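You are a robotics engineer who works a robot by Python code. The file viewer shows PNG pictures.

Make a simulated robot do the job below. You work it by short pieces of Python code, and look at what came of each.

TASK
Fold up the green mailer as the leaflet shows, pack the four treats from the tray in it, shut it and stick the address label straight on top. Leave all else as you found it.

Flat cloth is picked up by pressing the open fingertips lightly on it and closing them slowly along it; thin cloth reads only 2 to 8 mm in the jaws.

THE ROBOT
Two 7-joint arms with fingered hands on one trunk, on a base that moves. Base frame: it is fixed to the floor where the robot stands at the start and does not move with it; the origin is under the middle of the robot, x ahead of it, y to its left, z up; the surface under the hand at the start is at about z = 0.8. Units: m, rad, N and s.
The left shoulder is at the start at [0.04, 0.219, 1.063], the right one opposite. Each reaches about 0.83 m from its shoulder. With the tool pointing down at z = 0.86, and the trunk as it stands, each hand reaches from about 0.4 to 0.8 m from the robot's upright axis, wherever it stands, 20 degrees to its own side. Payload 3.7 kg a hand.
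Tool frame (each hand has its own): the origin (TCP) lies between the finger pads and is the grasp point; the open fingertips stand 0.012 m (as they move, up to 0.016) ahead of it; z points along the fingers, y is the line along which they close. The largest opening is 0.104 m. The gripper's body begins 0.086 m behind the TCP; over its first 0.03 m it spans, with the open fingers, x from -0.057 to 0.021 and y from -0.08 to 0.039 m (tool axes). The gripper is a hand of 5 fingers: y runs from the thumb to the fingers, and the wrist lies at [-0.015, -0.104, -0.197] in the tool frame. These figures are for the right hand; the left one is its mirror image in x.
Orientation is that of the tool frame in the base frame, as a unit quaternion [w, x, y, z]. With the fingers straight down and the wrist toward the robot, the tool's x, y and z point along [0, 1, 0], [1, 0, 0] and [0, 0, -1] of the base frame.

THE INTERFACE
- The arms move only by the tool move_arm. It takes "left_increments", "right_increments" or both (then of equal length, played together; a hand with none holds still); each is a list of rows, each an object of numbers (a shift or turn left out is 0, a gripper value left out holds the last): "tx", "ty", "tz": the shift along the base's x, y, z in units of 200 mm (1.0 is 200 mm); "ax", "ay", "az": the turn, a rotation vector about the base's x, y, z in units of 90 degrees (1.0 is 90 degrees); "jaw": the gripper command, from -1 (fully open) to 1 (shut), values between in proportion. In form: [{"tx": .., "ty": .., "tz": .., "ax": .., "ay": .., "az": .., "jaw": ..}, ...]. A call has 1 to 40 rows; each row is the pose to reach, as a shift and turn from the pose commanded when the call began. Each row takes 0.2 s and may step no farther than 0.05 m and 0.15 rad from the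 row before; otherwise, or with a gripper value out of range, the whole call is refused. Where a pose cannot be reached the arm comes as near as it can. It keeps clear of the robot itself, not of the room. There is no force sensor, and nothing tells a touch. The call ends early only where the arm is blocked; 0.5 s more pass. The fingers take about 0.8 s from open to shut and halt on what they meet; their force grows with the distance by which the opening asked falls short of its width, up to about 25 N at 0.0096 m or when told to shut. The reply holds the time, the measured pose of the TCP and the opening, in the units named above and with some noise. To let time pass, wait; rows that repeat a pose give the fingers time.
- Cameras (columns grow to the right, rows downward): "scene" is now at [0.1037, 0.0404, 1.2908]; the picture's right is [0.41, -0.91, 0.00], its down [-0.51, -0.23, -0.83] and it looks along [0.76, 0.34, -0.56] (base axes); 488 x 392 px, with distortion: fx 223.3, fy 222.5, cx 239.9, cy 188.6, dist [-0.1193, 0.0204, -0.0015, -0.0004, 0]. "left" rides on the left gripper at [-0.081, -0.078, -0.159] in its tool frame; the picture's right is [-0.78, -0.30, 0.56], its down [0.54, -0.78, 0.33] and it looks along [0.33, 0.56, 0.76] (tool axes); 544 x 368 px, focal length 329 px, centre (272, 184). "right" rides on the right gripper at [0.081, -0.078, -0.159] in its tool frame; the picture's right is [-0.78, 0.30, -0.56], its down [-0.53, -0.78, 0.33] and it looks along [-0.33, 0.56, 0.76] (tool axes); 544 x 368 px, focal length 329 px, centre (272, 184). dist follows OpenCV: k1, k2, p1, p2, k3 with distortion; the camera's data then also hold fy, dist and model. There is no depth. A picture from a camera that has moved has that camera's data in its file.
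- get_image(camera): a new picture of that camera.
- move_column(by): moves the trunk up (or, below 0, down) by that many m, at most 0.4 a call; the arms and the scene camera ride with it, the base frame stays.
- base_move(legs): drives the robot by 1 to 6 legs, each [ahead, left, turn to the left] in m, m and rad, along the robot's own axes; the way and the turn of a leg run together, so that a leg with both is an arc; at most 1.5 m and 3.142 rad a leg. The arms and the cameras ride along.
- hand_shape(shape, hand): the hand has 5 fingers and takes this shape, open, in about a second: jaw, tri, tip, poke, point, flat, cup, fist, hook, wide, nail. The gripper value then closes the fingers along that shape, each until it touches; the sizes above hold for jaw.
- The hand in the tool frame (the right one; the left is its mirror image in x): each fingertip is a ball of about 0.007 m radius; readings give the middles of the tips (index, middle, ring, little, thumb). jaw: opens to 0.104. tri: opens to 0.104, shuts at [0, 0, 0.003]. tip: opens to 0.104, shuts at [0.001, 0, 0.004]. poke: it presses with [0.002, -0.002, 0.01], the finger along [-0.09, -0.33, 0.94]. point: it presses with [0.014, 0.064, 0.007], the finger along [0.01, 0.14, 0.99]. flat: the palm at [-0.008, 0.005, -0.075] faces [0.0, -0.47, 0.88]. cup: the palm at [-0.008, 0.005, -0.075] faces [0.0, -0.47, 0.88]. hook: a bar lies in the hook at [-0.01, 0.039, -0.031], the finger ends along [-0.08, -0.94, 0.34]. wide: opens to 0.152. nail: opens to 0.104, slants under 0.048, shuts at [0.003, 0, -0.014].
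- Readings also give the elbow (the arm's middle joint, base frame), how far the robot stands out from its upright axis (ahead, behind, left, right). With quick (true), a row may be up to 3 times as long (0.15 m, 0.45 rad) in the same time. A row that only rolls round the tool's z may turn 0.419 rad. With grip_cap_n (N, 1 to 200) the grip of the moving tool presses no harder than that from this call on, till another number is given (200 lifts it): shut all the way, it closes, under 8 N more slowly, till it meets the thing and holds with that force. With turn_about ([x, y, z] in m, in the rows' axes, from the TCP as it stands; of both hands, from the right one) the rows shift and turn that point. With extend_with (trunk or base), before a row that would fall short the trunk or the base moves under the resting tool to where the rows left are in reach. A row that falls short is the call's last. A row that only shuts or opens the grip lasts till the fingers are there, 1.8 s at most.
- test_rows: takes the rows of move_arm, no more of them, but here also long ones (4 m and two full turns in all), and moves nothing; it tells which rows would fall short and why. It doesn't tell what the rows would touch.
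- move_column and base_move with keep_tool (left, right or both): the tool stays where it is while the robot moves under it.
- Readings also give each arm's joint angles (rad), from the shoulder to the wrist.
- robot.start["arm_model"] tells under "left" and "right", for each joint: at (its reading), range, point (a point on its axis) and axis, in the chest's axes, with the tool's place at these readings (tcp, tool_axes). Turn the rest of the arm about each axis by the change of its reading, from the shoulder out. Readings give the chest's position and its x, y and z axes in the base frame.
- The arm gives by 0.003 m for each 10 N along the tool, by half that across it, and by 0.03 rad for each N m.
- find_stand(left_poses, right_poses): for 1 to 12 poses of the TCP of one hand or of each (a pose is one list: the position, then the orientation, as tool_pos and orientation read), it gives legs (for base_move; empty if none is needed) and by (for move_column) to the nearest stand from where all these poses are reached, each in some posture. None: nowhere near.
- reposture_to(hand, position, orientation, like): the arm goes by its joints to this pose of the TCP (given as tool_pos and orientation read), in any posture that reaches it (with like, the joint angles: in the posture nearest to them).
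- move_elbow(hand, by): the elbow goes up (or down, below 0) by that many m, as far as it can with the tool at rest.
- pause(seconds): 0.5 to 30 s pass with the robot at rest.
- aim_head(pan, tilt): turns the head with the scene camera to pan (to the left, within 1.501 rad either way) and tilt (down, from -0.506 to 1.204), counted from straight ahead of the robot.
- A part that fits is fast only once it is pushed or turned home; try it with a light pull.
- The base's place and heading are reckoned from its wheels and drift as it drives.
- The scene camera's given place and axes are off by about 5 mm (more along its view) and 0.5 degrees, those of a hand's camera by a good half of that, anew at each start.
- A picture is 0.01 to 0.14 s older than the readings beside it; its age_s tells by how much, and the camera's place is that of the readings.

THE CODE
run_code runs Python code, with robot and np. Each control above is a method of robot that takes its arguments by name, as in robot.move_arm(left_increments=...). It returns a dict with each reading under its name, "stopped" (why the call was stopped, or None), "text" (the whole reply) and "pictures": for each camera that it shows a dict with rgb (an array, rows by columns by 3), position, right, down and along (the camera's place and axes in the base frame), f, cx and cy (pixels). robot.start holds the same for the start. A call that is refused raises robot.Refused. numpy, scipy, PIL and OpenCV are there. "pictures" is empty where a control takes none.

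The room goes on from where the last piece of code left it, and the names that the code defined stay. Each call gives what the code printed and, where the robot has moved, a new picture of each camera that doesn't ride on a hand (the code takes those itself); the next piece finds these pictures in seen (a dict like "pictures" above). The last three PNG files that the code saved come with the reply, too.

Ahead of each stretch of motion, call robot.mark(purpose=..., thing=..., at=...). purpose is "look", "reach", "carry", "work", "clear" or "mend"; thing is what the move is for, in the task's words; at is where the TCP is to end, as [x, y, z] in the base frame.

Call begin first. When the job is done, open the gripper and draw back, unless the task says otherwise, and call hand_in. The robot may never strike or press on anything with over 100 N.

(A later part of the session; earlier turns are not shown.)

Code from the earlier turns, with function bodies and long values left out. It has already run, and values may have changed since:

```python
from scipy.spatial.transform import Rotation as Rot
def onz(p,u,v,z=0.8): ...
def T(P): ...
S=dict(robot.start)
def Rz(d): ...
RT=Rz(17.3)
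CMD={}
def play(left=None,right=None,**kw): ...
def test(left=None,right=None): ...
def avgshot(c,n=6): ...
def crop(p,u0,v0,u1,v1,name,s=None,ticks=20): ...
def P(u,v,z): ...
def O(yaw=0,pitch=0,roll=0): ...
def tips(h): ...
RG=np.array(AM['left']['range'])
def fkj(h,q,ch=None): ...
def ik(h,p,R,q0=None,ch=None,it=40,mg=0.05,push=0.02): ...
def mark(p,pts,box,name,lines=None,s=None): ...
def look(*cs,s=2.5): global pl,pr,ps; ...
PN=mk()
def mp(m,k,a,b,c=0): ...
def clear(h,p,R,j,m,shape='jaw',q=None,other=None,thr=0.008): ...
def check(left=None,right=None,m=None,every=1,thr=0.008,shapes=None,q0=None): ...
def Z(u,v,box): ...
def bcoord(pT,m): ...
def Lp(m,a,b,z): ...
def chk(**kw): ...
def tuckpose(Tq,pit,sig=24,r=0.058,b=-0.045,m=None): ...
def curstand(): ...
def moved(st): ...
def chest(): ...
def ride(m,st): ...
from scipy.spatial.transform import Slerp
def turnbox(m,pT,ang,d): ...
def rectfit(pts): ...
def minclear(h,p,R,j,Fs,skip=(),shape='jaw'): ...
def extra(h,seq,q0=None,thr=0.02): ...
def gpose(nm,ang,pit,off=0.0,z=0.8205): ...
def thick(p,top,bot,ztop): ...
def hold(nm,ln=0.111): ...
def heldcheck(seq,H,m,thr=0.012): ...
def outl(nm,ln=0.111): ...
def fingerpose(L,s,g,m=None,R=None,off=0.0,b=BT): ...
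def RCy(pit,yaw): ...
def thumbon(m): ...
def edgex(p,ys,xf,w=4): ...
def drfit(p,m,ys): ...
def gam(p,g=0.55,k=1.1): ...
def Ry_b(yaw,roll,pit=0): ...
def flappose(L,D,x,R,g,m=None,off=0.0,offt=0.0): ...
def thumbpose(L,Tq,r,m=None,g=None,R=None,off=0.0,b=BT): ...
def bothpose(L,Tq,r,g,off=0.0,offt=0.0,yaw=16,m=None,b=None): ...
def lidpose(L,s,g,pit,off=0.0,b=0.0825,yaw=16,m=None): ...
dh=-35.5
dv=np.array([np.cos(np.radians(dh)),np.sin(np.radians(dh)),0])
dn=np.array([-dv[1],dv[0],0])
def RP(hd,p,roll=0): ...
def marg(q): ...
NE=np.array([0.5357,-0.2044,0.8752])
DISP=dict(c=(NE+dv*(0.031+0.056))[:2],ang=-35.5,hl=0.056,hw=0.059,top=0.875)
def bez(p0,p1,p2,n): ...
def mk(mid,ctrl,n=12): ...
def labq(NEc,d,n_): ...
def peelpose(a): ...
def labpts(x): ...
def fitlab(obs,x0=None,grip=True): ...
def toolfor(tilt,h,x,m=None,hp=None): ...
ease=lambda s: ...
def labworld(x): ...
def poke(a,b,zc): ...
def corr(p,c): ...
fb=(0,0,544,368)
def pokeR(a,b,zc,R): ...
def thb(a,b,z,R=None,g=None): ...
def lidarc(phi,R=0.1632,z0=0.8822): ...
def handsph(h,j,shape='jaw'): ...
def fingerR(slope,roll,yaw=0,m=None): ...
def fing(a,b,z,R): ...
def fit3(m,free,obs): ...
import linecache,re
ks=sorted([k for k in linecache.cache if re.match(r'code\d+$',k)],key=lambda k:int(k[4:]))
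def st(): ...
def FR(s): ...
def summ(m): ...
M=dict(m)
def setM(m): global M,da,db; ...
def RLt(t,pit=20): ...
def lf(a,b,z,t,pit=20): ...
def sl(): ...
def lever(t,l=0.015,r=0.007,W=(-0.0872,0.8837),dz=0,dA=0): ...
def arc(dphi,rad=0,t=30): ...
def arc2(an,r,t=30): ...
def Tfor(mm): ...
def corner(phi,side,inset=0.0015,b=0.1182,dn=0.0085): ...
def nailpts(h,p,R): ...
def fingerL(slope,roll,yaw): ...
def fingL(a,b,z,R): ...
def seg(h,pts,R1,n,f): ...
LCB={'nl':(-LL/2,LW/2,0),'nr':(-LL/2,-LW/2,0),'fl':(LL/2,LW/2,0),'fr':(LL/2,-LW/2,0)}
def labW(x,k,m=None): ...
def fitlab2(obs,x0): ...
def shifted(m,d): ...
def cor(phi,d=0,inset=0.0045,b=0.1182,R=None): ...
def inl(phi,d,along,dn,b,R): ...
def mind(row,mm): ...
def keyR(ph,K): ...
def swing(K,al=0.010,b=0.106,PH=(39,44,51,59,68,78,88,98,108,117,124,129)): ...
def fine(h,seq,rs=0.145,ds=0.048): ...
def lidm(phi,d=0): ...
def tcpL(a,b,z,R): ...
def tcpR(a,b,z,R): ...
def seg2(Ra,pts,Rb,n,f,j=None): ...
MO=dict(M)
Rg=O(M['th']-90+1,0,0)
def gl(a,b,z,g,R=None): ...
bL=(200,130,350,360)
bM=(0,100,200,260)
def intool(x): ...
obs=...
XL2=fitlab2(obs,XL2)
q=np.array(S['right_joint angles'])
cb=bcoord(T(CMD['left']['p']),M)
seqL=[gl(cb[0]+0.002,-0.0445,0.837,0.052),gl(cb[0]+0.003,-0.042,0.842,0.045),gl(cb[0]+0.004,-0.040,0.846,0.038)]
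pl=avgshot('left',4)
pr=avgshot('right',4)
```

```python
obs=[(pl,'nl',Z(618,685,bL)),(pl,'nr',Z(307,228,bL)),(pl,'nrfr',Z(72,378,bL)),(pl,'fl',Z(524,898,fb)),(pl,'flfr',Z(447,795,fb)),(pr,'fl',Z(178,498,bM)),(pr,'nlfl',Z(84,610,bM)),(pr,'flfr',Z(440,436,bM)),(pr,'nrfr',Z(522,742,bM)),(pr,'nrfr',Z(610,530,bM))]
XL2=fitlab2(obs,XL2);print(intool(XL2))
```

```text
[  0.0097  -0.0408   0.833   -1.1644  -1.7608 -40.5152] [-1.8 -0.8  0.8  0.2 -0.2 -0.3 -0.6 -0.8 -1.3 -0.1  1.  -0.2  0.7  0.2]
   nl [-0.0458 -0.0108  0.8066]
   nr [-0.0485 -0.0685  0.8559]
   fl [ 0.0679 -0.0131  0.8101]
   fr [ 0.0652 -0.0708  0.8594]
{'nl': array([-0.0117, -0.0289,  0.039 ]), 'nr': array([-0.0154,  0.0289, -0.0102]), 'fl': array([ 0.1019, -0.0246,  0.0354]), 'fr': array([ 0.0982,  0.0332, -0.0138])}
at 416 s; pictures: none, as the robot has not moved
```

```python
a_=cb[0]+0.004
seqL=[gl(a_,b,z,g) for b,z,g in[(-0.0365,0.849,0.030),(-0.0345,0.8535,0.021),(-0.0325,0.858,0.013),(-0.030,0.861,0.007),(-0.028,0.863,0.003)]]
play(left=seqL+seqL[-1:],grip_cap_n=8)
print(S['left_finger_gap'],S['left_fingertips'])
pl=avgshot('left',2);mark(gam(pl,0.6,1),list(tips('left')[[0,1,4]]),bL,'c1')
play(left=[(seqL[-1][0],Rg,1.0)],grip_cap_n=9)
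print(S['left_finger_gap'],S['left_fingertips'])
pl=avgshot('left',4);pr=avgshot('right',4);mark(gam(pr,0.7,1),list(tips('left')[[0,1,4]]),bM,'c2');crop(gam(pl,0.6,1),0,0,544,368,'c3')
```

```text
left T [0.6093 0.099  0.863 ] err mm [ 1.2 -0.   0. ] rot [-0.   0.1 -0. ] gap 0.0074 q [ 0.99  0.58 -1.09  1.54  0.99 -1.04  0.17] elb [0.39 0.43 1.04]
    index [0.6083 0.0856 0.8586] thumb [0.6011 0.1073 0.8604] tool [-0.0092, 0.0098, 0.0044] [-0.0012, -0.0116, 0.0026]
0.0074 [[-0.0092, 0.0098, 0.0044], [0.0093, 0.0088, 0.0038], [0.0263, -0.0067, -0.0546], [0.0362, -0.008, -0.0621], [-0.0012, -0.0116, 0.0026]]
left T [0.6094 0.099  0.8632] err mm [ 1.3 -0.1  0.2] rot [-0.1 -0.   0. ] gap 0.0 q [ 0.99  0.58 -1.09  1.54  0.99 -1.04  0.17] elb [0.39 0.43 1.04]
    index [0.6042 0.0904 0.8592] thumb [0.6055 0.1041 0.8614] tool [-0.0094, 0.0034, 0.004] [0.0002, -0.0064, 0.0018]
0.0 [[-0.0094, 0.0034, 0.004], [0.0078, 0.0038, 0.0035], [0.0252, -0.0072, -0.0593], [0.0359, -0.0079, -0.0659], [0.0002, -0.0064, 0.0018]]
at 418 s; pictures: scene, c1.png, c2.png, c3.png
```

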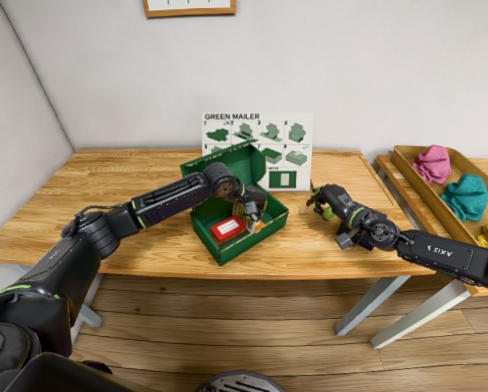

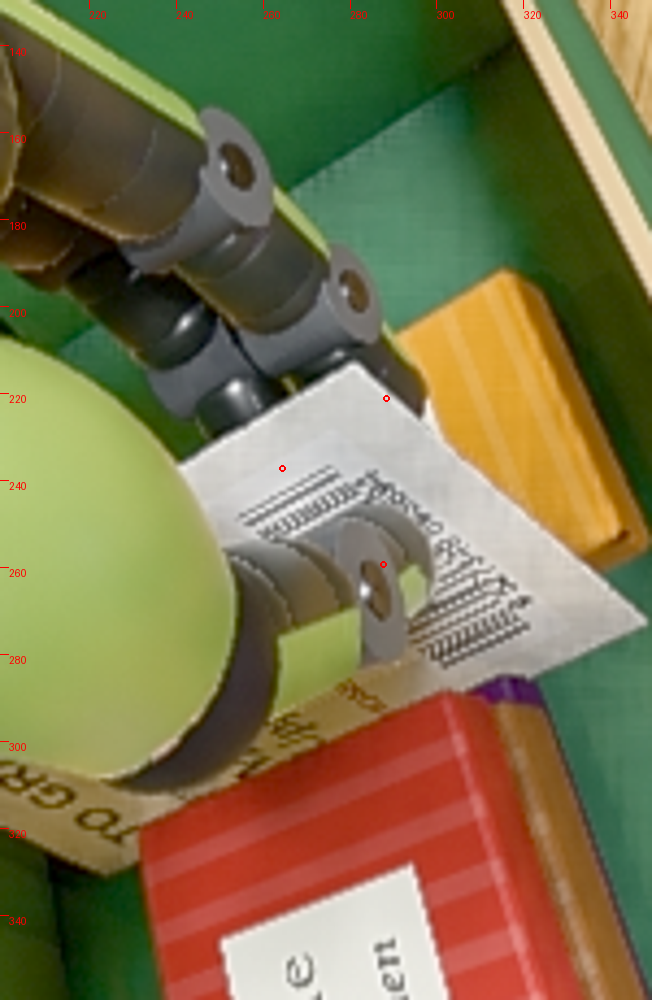

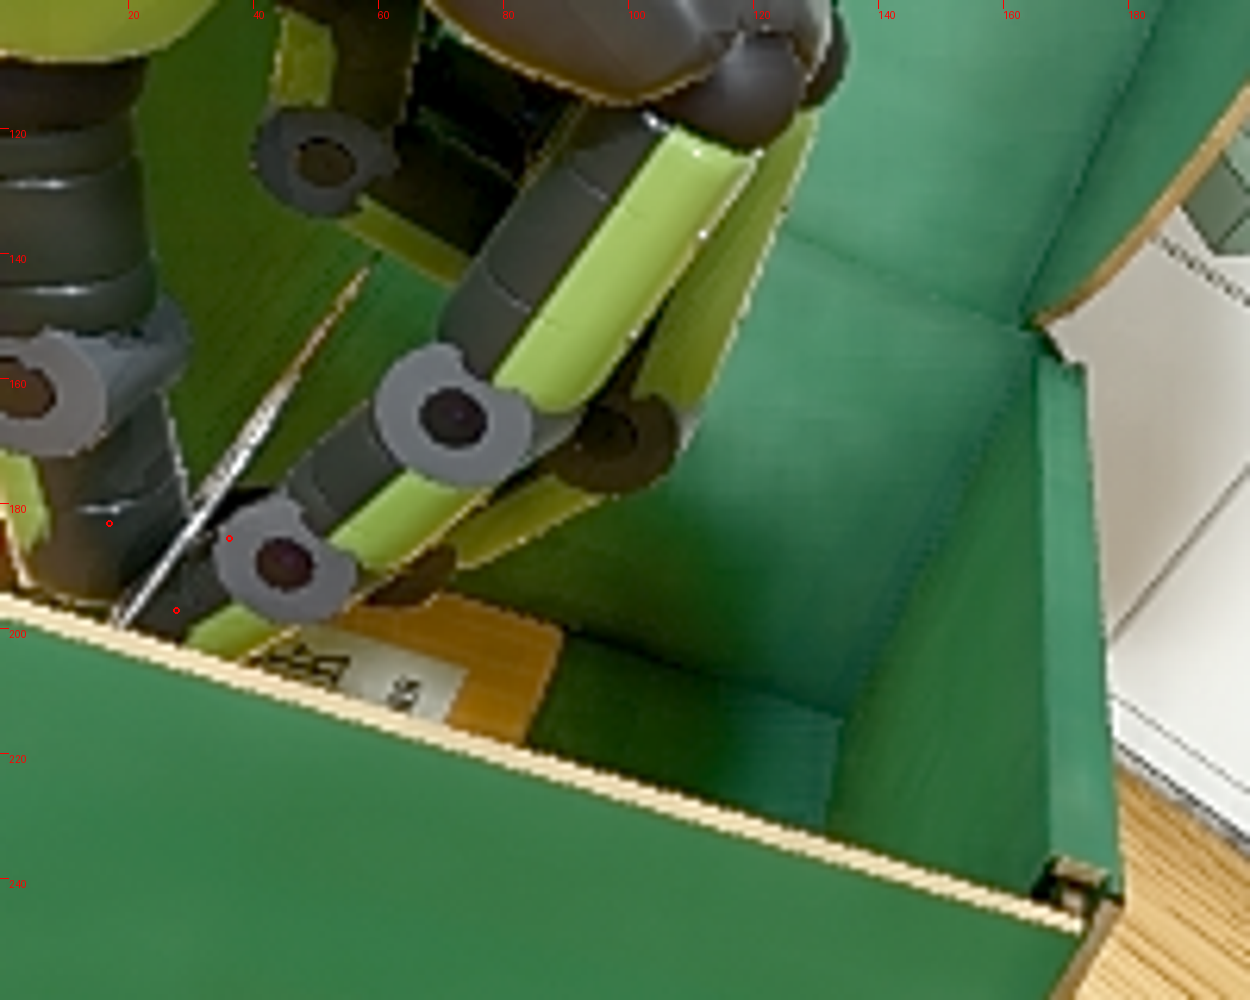

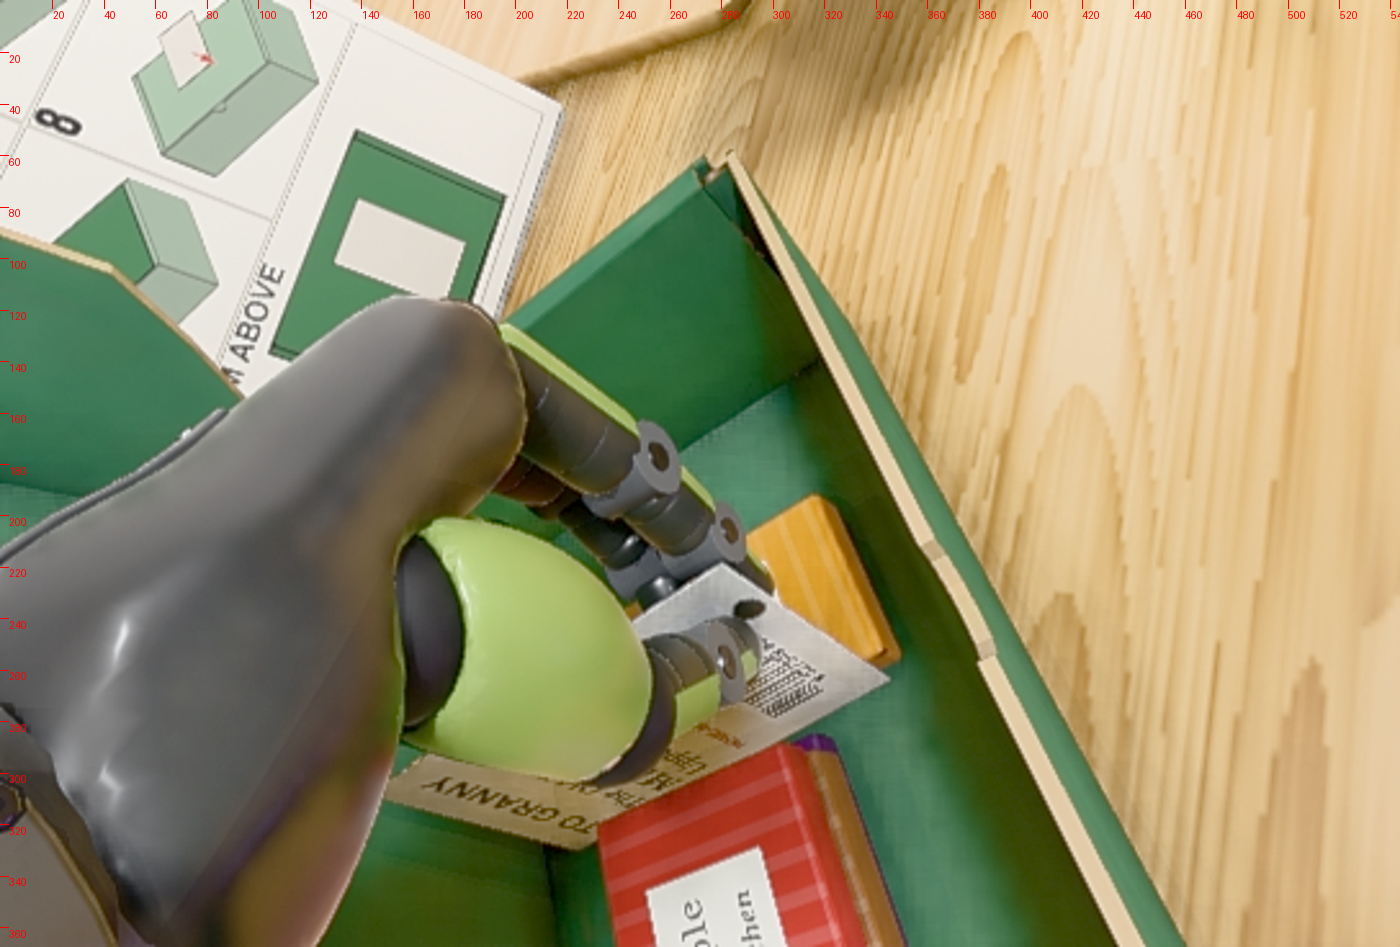

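```python
robot.mark(purpose='mend',thing='address label, lifted out of the mailer',at=[float(x) for x in Lp(M,-0.055,-0.028,0.965)])
seqL=[(Lp(M,a_+x,b,z),Rg,1.0) for x,b,z in[(0,-0.027,0.871),(-0.003,-0.027,0.89),(-0.010,-0.027,0.92),(-0.018,-0.027,0.95),(-0.024,-0.027,0.966)]]
check(left=seqL,m=MO,thr=0.01,shapes={'left':'tip'})
play(left=seqL);print(S['left_finger_gap'],S['left_fingertips'])
pl=avgshot('left',4);pr=avgshot('right',4);ps=avgshot('scene',6);crop(gam(pl,0.7,1),0,0,544,368,'c1');crop(gam(pr,0.7,1),0,0,544,368,'c2');crop(ps,180,130,320,280,'c3')
```

```text
l 0 [0.607 0.1   0.871]   T:wr__ 9
l 4 [0.588 0.085 0.966]  [ 1.15  0.59 -1.04  1.69  1.06 -1.26  0.29] 
left T [0.5878 0.0869 0.9645] err mm [-0.6  1.8 -1.5] rot [-0.1 -0.   0. ] gap 0.0 q [ 1.14  0.58 -1.02  1.69  1.05 -1.27  0.29] elb [0.41 0.43 1.08]
    index [0.583  0.0788 0.9605] thumb [0.5829 0.0931 0.962 ] tool [-0.0089, 0.0033, 0.004] [0.0, -0.0079, 0.0025]
0.0 [[-0.0089, 0.0033, 0.004], [0.0086, 0.0036, 0.0039], [0.0251, -0.0037, -0.0665], [0.0372, -0.0052, -0.0701], [0.0, -0.0079, 0.0025]]
at 420 s; pictures: scene, c1.png, c2.png, c3.png
```

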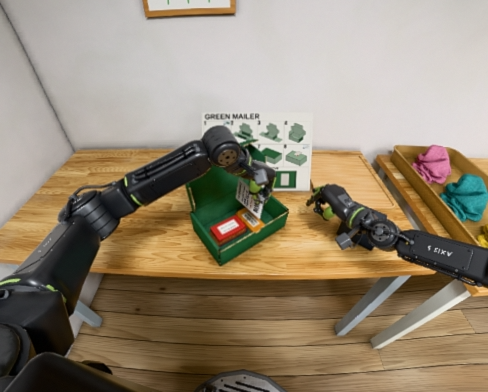

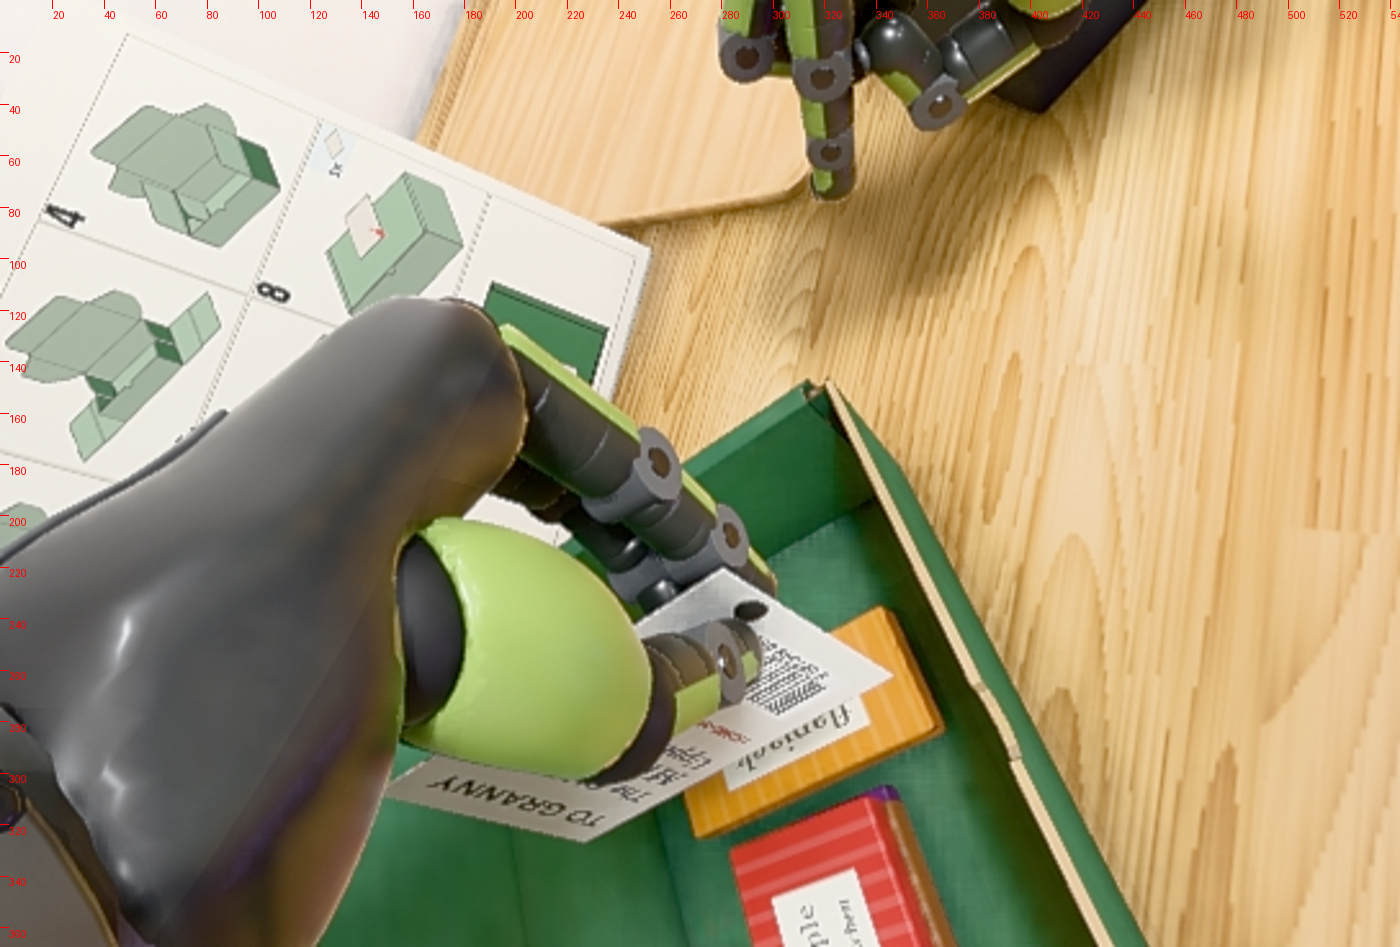

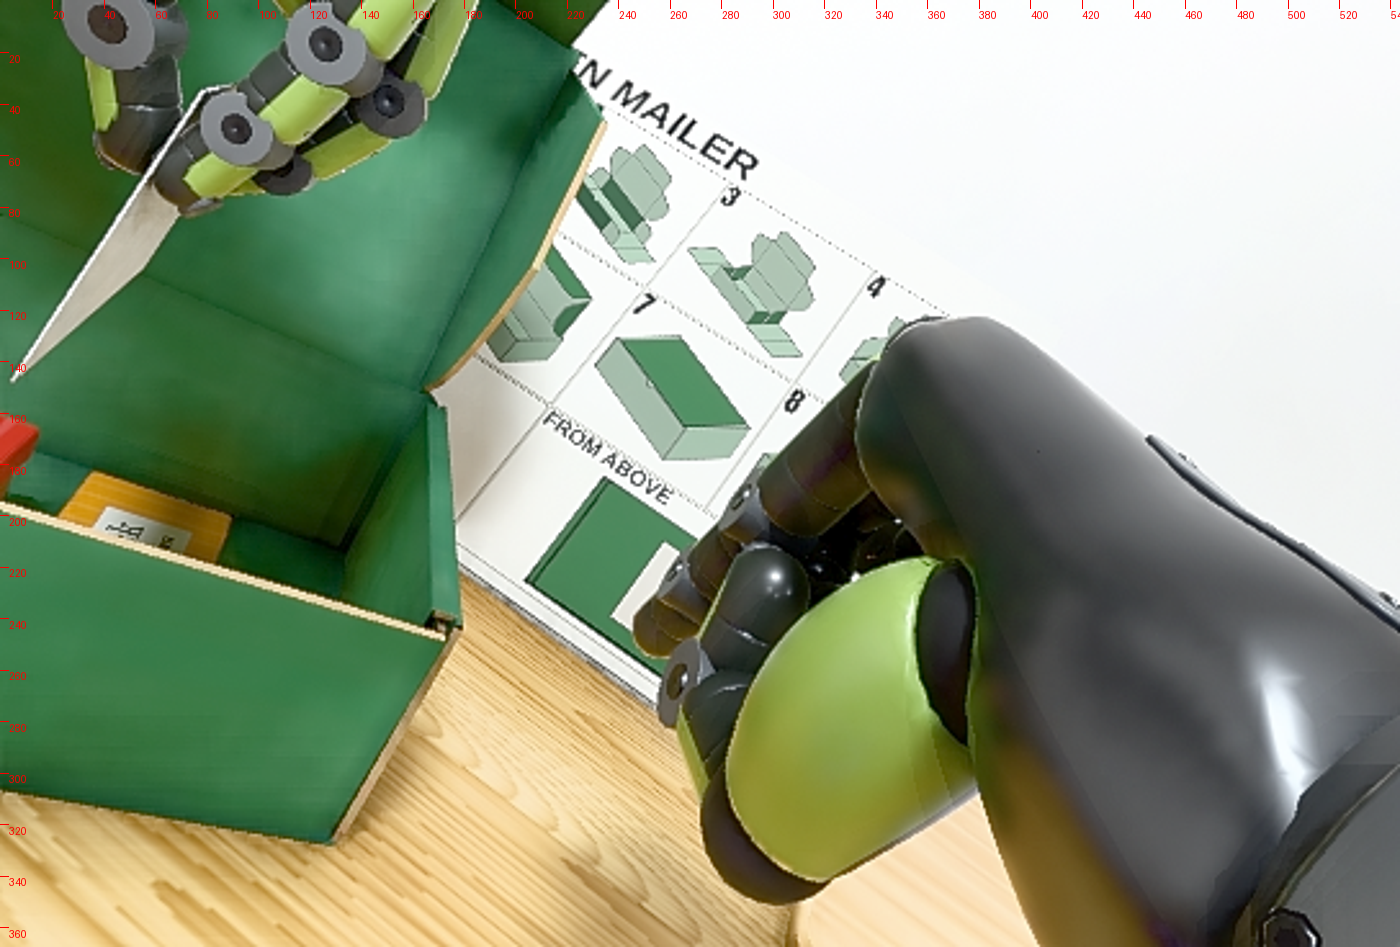

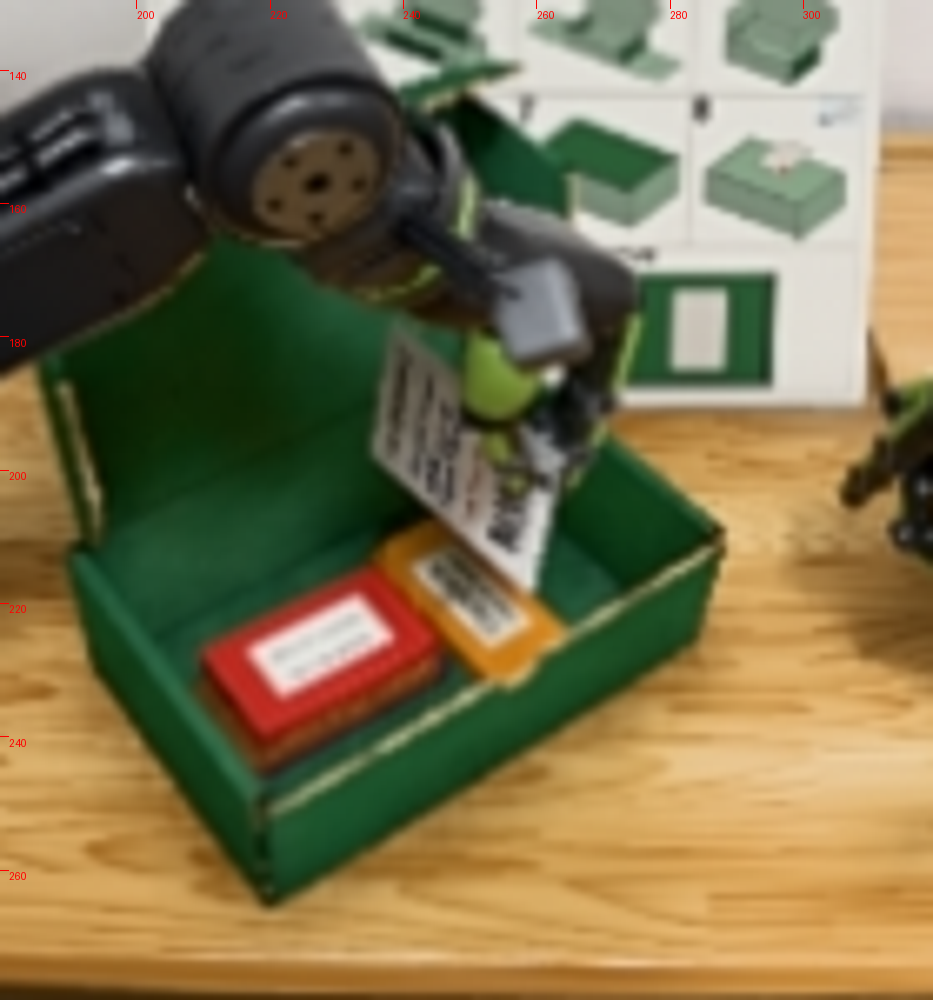

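```python
obs=[(pl,'nl',Z(893,675,fb)),(pl,'nr',Z(724,567,fb)),(pl,'fl',Z(585,843,fb)),(pl,'fr',Z(372,793,fb)),(pr,'nl',Z(12,381,fb)),(pr,'nr',Z(203,89,fb)),(pr,'fl',Z(143,272,fb))]
XL3=fitlab2(obs,np.array([-0.015,-0.02,0.935,0,0,-80.]));LT=intool(XL3);print(LT)
# table edge from the head and left cameras
print(curstand())
g=ps['rgb'].astype(float)
crop(ps,150,255,400,290,'c1',s=5)
for u in(200,240,260,280,300,320):
    col=g[262:290,u-2:u+3].mean((1,2));print(u,np.round(col).astype(int))
```

```text
[ -0.0139  -0.0218   0.9403   1.2088   0.7273 -80.7986] [-1.5 -1.  -1.4  0.2 -0.  -1.6  1.9 -0.6 -0.4 -0.  -1.2  0.6 -1.1 -2.4]
   nl [-0.0714 -0.0169  0.9035]
   nr [-0.0702 -0.029   0.9785]
   fl [ 0.0423 -0.0145  0.9021]
   fr [ 0.0436 -0.0266  0.9771]
{'nl': array([-0.0143, -0.0086,  0.061 ]), 'nr': array([-0.0134,  0.0036, -0.014 ]), 'fl': array([ 0.0995, -0.009 ,  0.0623]), 'fr': array([ 0.1004,  0.0033, -0.0127])}
[  0.0353   0.1312 -13.1174]
200 [160 161 159 150 132 152 153 133 154 146 146 126 102  96 100  99  66  38  40  43  42  46  48  42  46  51  58  60]
240 [125 133 143 157 162 155 148 158 154 151 165 185 154 118 105 107 103  63  47  50  50  49  52  47  49  53  59  60]
260 [151 162 164 163 160 148 147 154 154 142 160 173 153 107 107 116 107  82  51  48  47  51  51  49  51  57  55  53]
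280 [155 162 161 165 162 148 158 172 161 149 165 164 179 125 111 120 125  94  56  54  51  52  54  50  55  60  56  60]
300 [156 148 138 156 153 153 145 163 161 158 164 177 171 144 130 133 143  94  51  55  50  60  61  56  60  58  59  66]
320 [139 130 145 128 145 133 150 166 160 169 172 173 171 153 150 144 129  85  58  57  59  62  62  63  54  61  64  58]
at 420 s; pictures: c1.png
```

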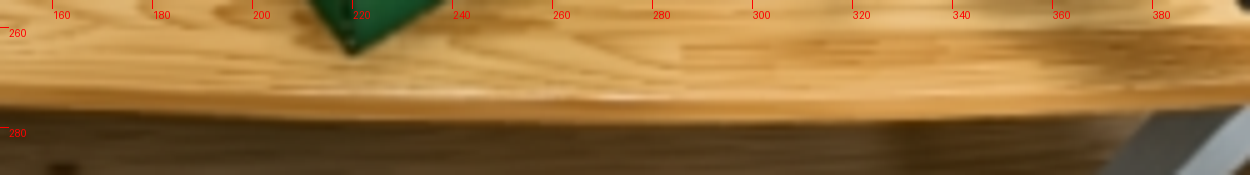

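```python
import inspect
st()
```

```text
R tip [-0.1289 -0.1531  0.9285] cmd [-0.1284 -0.1523  0.93  ] arm err [-0.0009 -0.0008 -0.0015] flex [0.0001 0.0002 0.0003] | L tip [-0.0657 -0.0286  0.9605]
at 420 s; pictures: none, as the robot has not moved
```

```python
look('scene','left','right')
```

```text
at 420 s; pictures: scene.png, left.png, right.png
```

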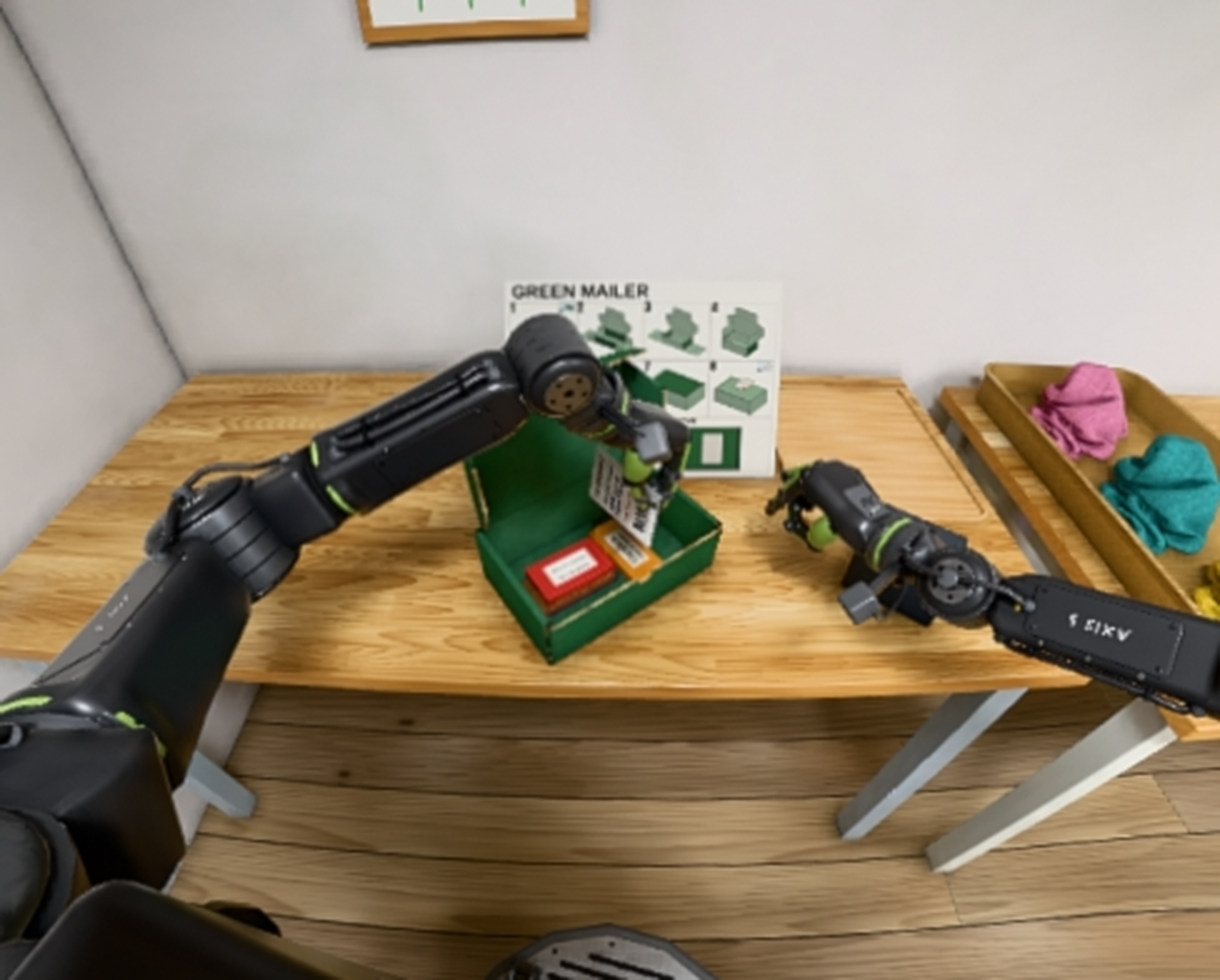

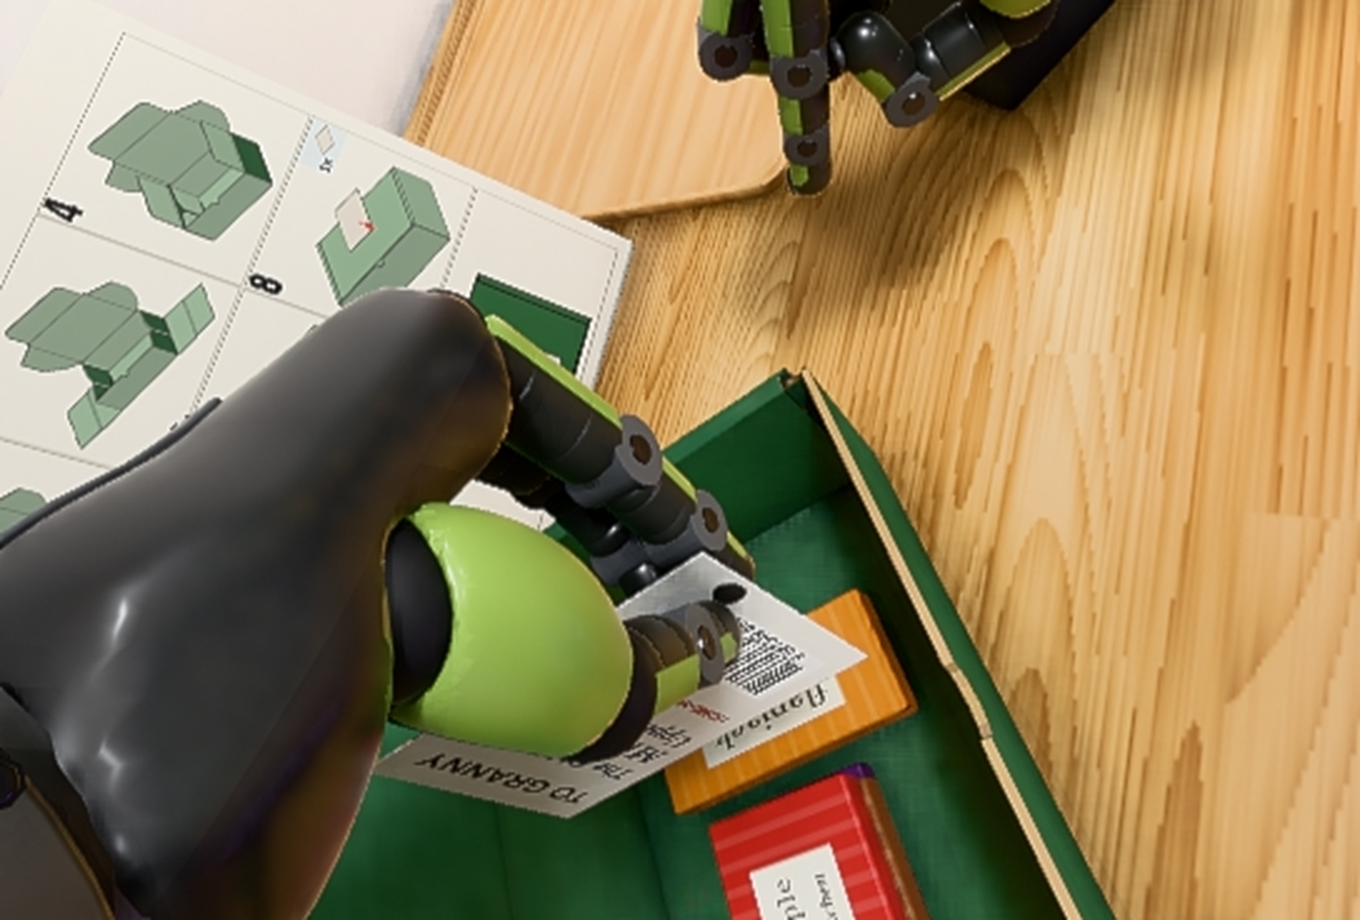

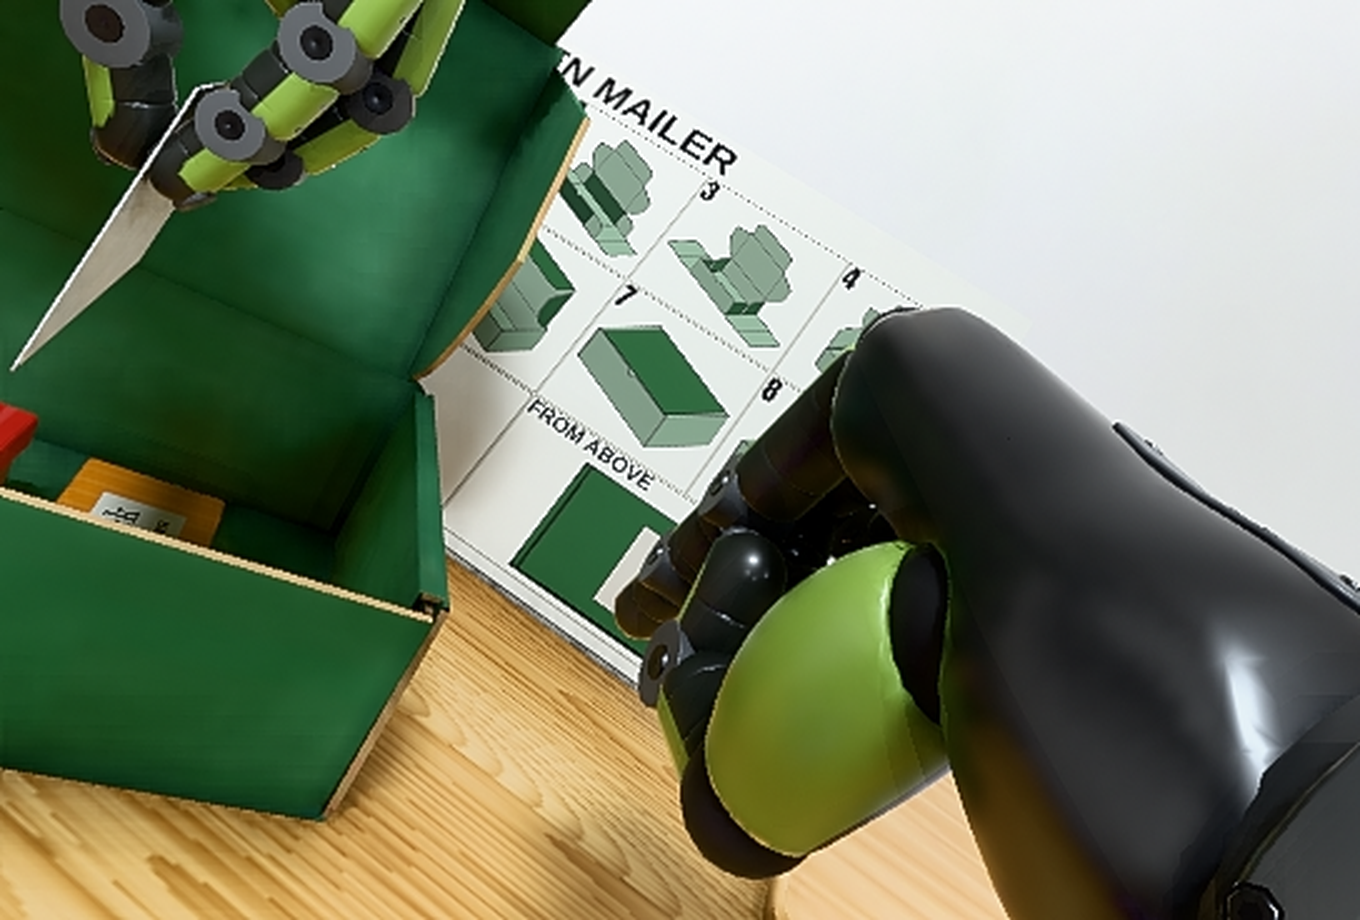

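```python
im=ps['rgb'].astype(float)
for c in (200,220,240,260,280,300,320):
    col=im[262:285,c-3:c+4].mean(1)
    print(c,[int(x) for x in col[:,0]])
crop(ps,190,230,340,300,'a')
for c,r in ((240,274),(270,274),(300,274)):print(T(onz(ps,c,r)).round(4))
print(LT);print(S['left_fingertips'],S['left_joint angles'],RG.round(2))
print(T(CMD['left']['p']),T(CMD['right']['p']))
```

```text
200 [214, 215, 213, 206, 189, 209, 209, 190, 210, 202, 201, 183, 158, 153, 154, 146, 102, 65, 61, 64, 62, 66, 68]
220 [34, 53, 71, 106, 157, 185, 170, 186, 196, 194, 194, 208, 175, 161, 155, 158, 151, 84, 65, 63, 65, 68, 71]
240 [179, 187, 195, 207, 213, 206, 201, 211, 206, 201, 212, 230, 202, 172, 162, 164, 154, 104, 76, 75, 74, 74, 76]
260 [206, 216, 217, 216, 214, 202, 202, 209, 208, 198, 211, 221, 204, 161, 165, 173, 160, 125, 84, 75, 72, 75, 76]
280 [212, 218, 217, 220, 217, 206, 212, 227, 217, 207, 220, 217, 231, 181, 172, 181, 181, 140, 91, 82, 76, 77, 79]
300 [217, 211, 201, 218, 214, 215, 206, 223, 221, 217, 221, 232, 229, 206, 195, 198, 200, 138, 85, 82, 75, 84, 85]
320 [200, 193, 208, 192, 209, 199, 212, 226, 220, 228, 228, 229, 229, 214, 213, 207, 186, 129, 90, 83, 83, 86, 86]
[0.4529 0.1376 0.8   ]
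[0.4545 0.0522 0.8   ]
[ 0.4549 -0.0339  0.8   ]
{'nl': array([-0.0143, -0.0086,  0.061 ]), 'nr': array([-0.0134,  0.0036, -0.014 ]), 'fl': array([ 0.0995, -0.009 ,  0.0623]), 'fr': array([ 0.1004,  0.0033, -0.0127])}
[[-0.0089, 0.0033, 0.004], [0.0086, 0.0036, 0.0039], [0.0251, -0.0037, -0.0665], [0.0372, -0.0052, -0.0701], [0.0, -0.0079, 0.0025]] [1.141, 0.578, -1.023, 1.686, 1.051, -1.271, 0.286] [[-1.15  2.97]
 [-0.4   2.57]
 [-2.57  2.57]
 [ 0.03  2.51]
 [-2.86  2.86]
 [-2.01  2.01]
 [-3.    3.  ]]
[0.5885 0.0851 0.966 ] [ 0.6095 -0.0609  0.932 ]
at 420 s; pictures: a.png
```

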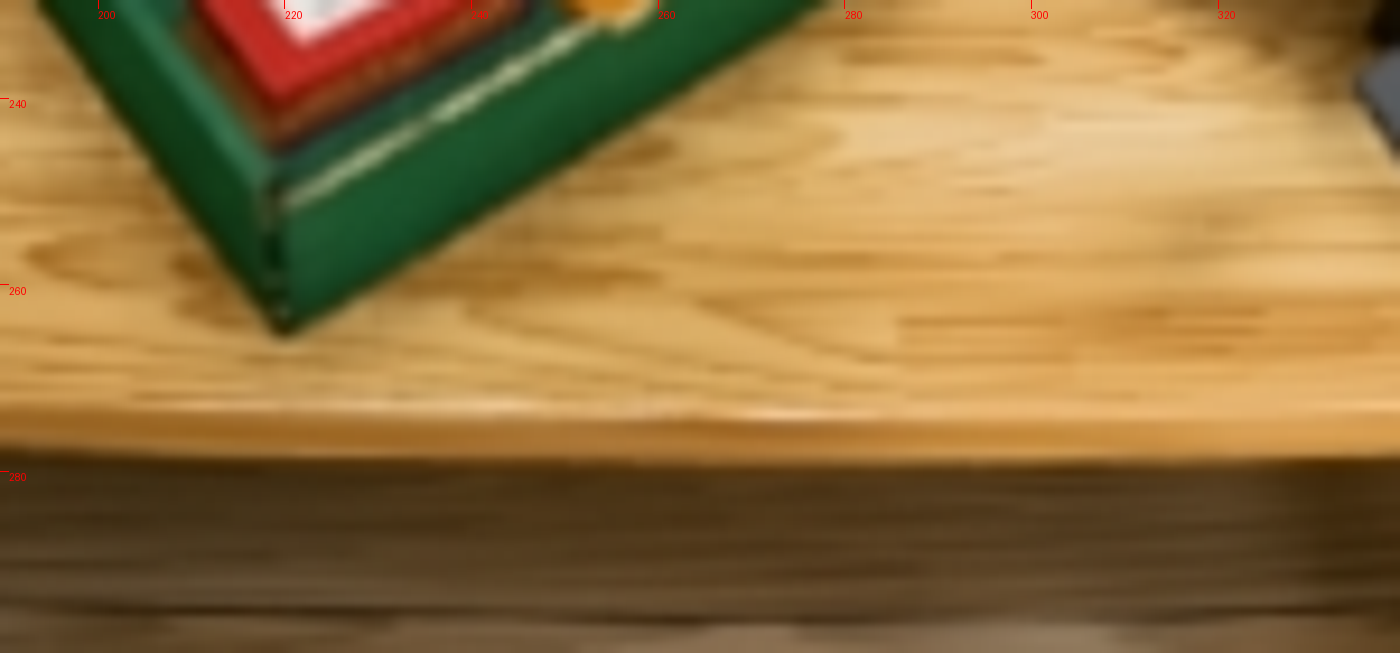

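```python
print(T(onz(ps,220,265.5)).round(4), PN['base'][3], [mp(M,'base',*x[:2]).round(4) for x in PN['base'][3]])
def labT(p,R):return {k:T(p+R@v).round(4) for k,v in LT.items()}
nrm=np.cross(LT['fl']-LT['nl'],LT['nr']-LT['nl']);nrm/=np.linalg.norm(nrm);print(nrm)
ex=LT['fl']-LT['nl'];ex/=np.linalg.norm(ex);ey=np.cross(nrm,ex);Fl=np.c_[ex,ey,nrm]  # label frame in tool: ex along, ey nl->nr
def parkpose(un,v,z,el,hd=0):
    # label: lower (left) edge along heading hd, near-left corner at (un,v,z); el = elevation of nl->nr (90 vertical, 0 flat toward -v)
    X=np.array([1.,0,0]);Y=np.array([0,-np.cos(np.radians(el)),np.sin(np.radians(el))]);W=RT@Rz(hd)@np.c_[X,Y,np.cross(X,Y)]
    R=W@Fl.T;return P(un,v,z)-R@LT['nl'],R
for v in (0.046,0.07):
  for el in (81,70,60,50,40,30,20):
    p,R=parkpose(0.418,v,0.801,el);q,e=ik('left',p,R);print(v,el,T(p).round(3),round(e,4),q.round(2),clear('left',p,R,1,M,'jaw',q))
```

```text
[0.4782 0.1968 0.8   ] [(-0.081, -0.129), (-0.081, 0.129), (0.081, 0.129), (0.081, -0.129)] [array([ 0.6324, -0.0099,  0.8008]), array([0.4743, 0.194 , 0.8008]), array([0.6024, 0.2933, 0.8008]), array([0.7604, 0.0893, 0.8008])]
[0.0016 0.987  0.1606]
0.046 81 [0.432 0.038 0.862] 0.0 [ 0.92  0.56 -1.18  1.9   1.16 -1.1  -0.18] 
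0.046 70 [0.432 0.026 0.859] 0.0 [ 1.03  0.42 -1.26  1.8   1.13 -1.28 -0.09] 
0.046 60 [0.432 0.016 0.855] 0.0001 [ 1.1   0.28 -1.32  1.67  1.13 -1.42 -0.05] 
0.046 50 [0.432 0.007 0.849] 0.0 [ 1.16  0.14 -1.39  1.5   1.15 -1.54 -0.04] 
0.046 40 [ 0.432 -0.     0.842] 0.0 [ 1.19 -0.01 -1.46  1.3   1.16 -1.64 -0.07] 
0.046 30 [ 0.432 -0.007  0.833] 0.0 [ 1.21 -0.17 -1.52  1.05  1.17 -1.72 -0.13] 
0.046 20 [ 0.432 -0.012  0.823] 0.0014 [ 1.18 -0.35 -1.57  0.73  1.12 -1.79 -0.24] table:mi_ -6,ri_ -0
0.07 81 [0.432 0.062 0.862] 0.0 [ 0.9   0.63 -1.16  1.94  1.18 -1.09 -0.21] 
0.07 70 [0.432 0.05  0.859] 0.0 [ 1.01  0.49 -1.24  1.86  1.14 -1.28 -0.11] 
0.07 60 [0.432 0.04  0.855] 0.0001 [ 1.09  0.36 -1.31  1.74  1.14 -1.43 -0.06] 
0.07 50 [0.432 0.031 0.849] 0.0 [ 1.14  0.22 -1.38  1.59  1.15 -1.55 -0.04] 
0.07 40 [0.432 0.024 0.842] 0.0 [ 1.18  0.07 -1.45  1.4   1.16 -1.65 -0.05] 
0.07 30 [0.432 0.017 0.833] 0.0 [ 1.2  -0.08 -1.52  1.18  1.17 -1.74 -0.09] 
0.07 20 [0.432 0.012 0.823] 0.0001 [ 1.19 -0.25 -1.6   0.89  1.16 -1.8  -0.18] table:mi_ -6,ri_ -0
at 420 s; pictures: none, as the robot has not moved
```

```python
def carry(un,v,z,el,n=12):
    p1,R1=parkpose(un,v,z,el);p0=T(CMD['left']['p']);p1=T(p1)
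    mid=(p0+p1)/2;mid[2]=0.958;mid[0]-=0.01;mid[1]-=0.012
    return seg2(CMD['left']['R'],[p0,mid,p1],R1,n,lambda u,v,z,R:(P(u,v,z),R,1.0))
for v,el in ((0.06,45),(0.06,35),(0.075,35)):
    print(v,el);sq=carry(0.409,v,0.815,el);test(left=sq+[(*parkpose(0.409,v,0.801,el),1.0)])
for i,(p,R,j) in enumerate(sq):
    L=labT(p,R);print(i,T(p).round(3),{k:bcoord(L[k],M).round(3) for k in('nl','fl')})
for v in (0.02,0.035):
  for hd in (0,10,20):
    q,e=ik('right',P(0.423,v,0.802),RP(hd,16));print(v,hd,round(e,4),q.round(2),T(fkj('right',q)[2][3]).round(3),T(fkj('right',q)[2][5]).round(3))
print(S['text'][-1500:])
```

```text
0.06 45
every row is in reach
left fingertips at the last pose, as now bent (base frame): [[0.39, 0.14, 0.84], [0.407, 0.145, 0.84], [0.432, 0.116, 0.901], [0.443, 0.119, 0.906], [0.396, 0.15, 0.848]]
0.06 35
every row is in reach
left fingertips at the last pose, as now bent (base frame): [[0.391, 0.134, 0.832], [0.409, 0.139, 0.832], [0.437, 0.1, 0.886], [0.449, 0.102, 0.891], [0.398, 0.142, 0.841]]
0.075 35
every row is in reach
left fingertips at the last pose, as now bent (base frame): [[0.387, 0.148, 0.832], [0.404, 0.153, 0.832], [0.432, 0.114, 0.886], [0.444, 0.117, 0.891], [0.394, 0.157, 0.841]]
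0 [0.573 0.077 0.969] {'nl': array([-0.087, -0.011,  0.908]), 'fl': array([ 0.027, -0.014,  0.91 ])}
1 [0.556 0.069 0.971] {'nl': array([-0.104, -0.002,  0.911]), 'fl': array([ 0.01 , -0.012,  0.914])}
2 [0.538 0.061 0.97 ] {'nl': array([-0.121,  0.007,  0.911]), 'fl': array([-0.008, -0.01 ,  0.916])}
3 [0.519 0.053 0.967] {'nl': array([-0.137,  0.016,  0.91 ]), 'fl': array([-0.026, -0.007,  0.916])}
4 [0.502 0.046 0.961] {'nl': array([-0.153,  0.025,  0.905]), 'fl': array([-0.043, -0.005,  0.912])}
5 [0.485 0.039 0.952] {'nl': array([-0.167,  0.033,  0.898]), 'fl': array([-0.059, -0.002,  0.905])}
6 [0.47  0.034 0.939] {'nl': array([-0.179,  0.042,  0.888]), 'fl': array([-0.073,  0.   ,  0.895])}
7 [0.457 0.03  0.924] {'nl': array([-0.189,  0.05 ,  0.875]), 'fl': array([-0.086,  0.002,  0.882])}
8 [0.445 0.028 0.907] {'nl': array([-0.196,  0.057,  0.86 ]), 'fl': array([-0.096,  0.004,  0.866])}
9 [0.436 0.026 0.888] {'nl': array([-0.201,  0.064,  0.845]), 'fl': array([-0.104,  0.005,  0.849])}
10 [0.428 0.025 0.869] {'nl': array([-0.204,  0.07 ,  0.829]), 'fl': array([-0.111,  0.005,  0.832])}
11 [0.423 0.025 0.851] {'nl': array([-0.206,  0.075,  0.815]), 'fl': array([-0.116,  0.005,  0.815])}
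0.02 0 0.0 [ 0.64  0.35 -2.02  1.51 -1.39 -1.71  2.15] [ 0.176 -0.227  0.933] [0.205 0.005 0.756]
0.02 10 0.0 [ 0.65  0.45 -1.98  1.53 -1.53 -1.53  2.27] [ 0.164 -0.255  0.942] [ 0.211 -0.033  0.756]
0.02 20 0.0 [ 0.64  0.54 -1.92  1.52 -1.69 -1.36  2.44] [ 0.152 -0.277  0.951] [ 0.223 -0.069  0.756]
0.035 0 0.0 [ 0.64  0.31 -2.03  1.49 -1.38 -1.72  2.13] [ 0.181 -0.215  0.929] [0.205 0.02  0.756]
0.035 10 0.0 [ 0.65  0.41 -1.99  1.52 -1.51 -1.54  2.25] [ 0.17  -0.244  0.938] [ 0.211 -0.018  0.756]
0.035 20 0.0 [ 0.64  0.5  -1.93  1.52 -1.67 -1.37  2.4 ] [ 0.158 -0.267  0.947] [ 0.223 -0.054  0.756]
taken
at 420 s; pictures: scene
```

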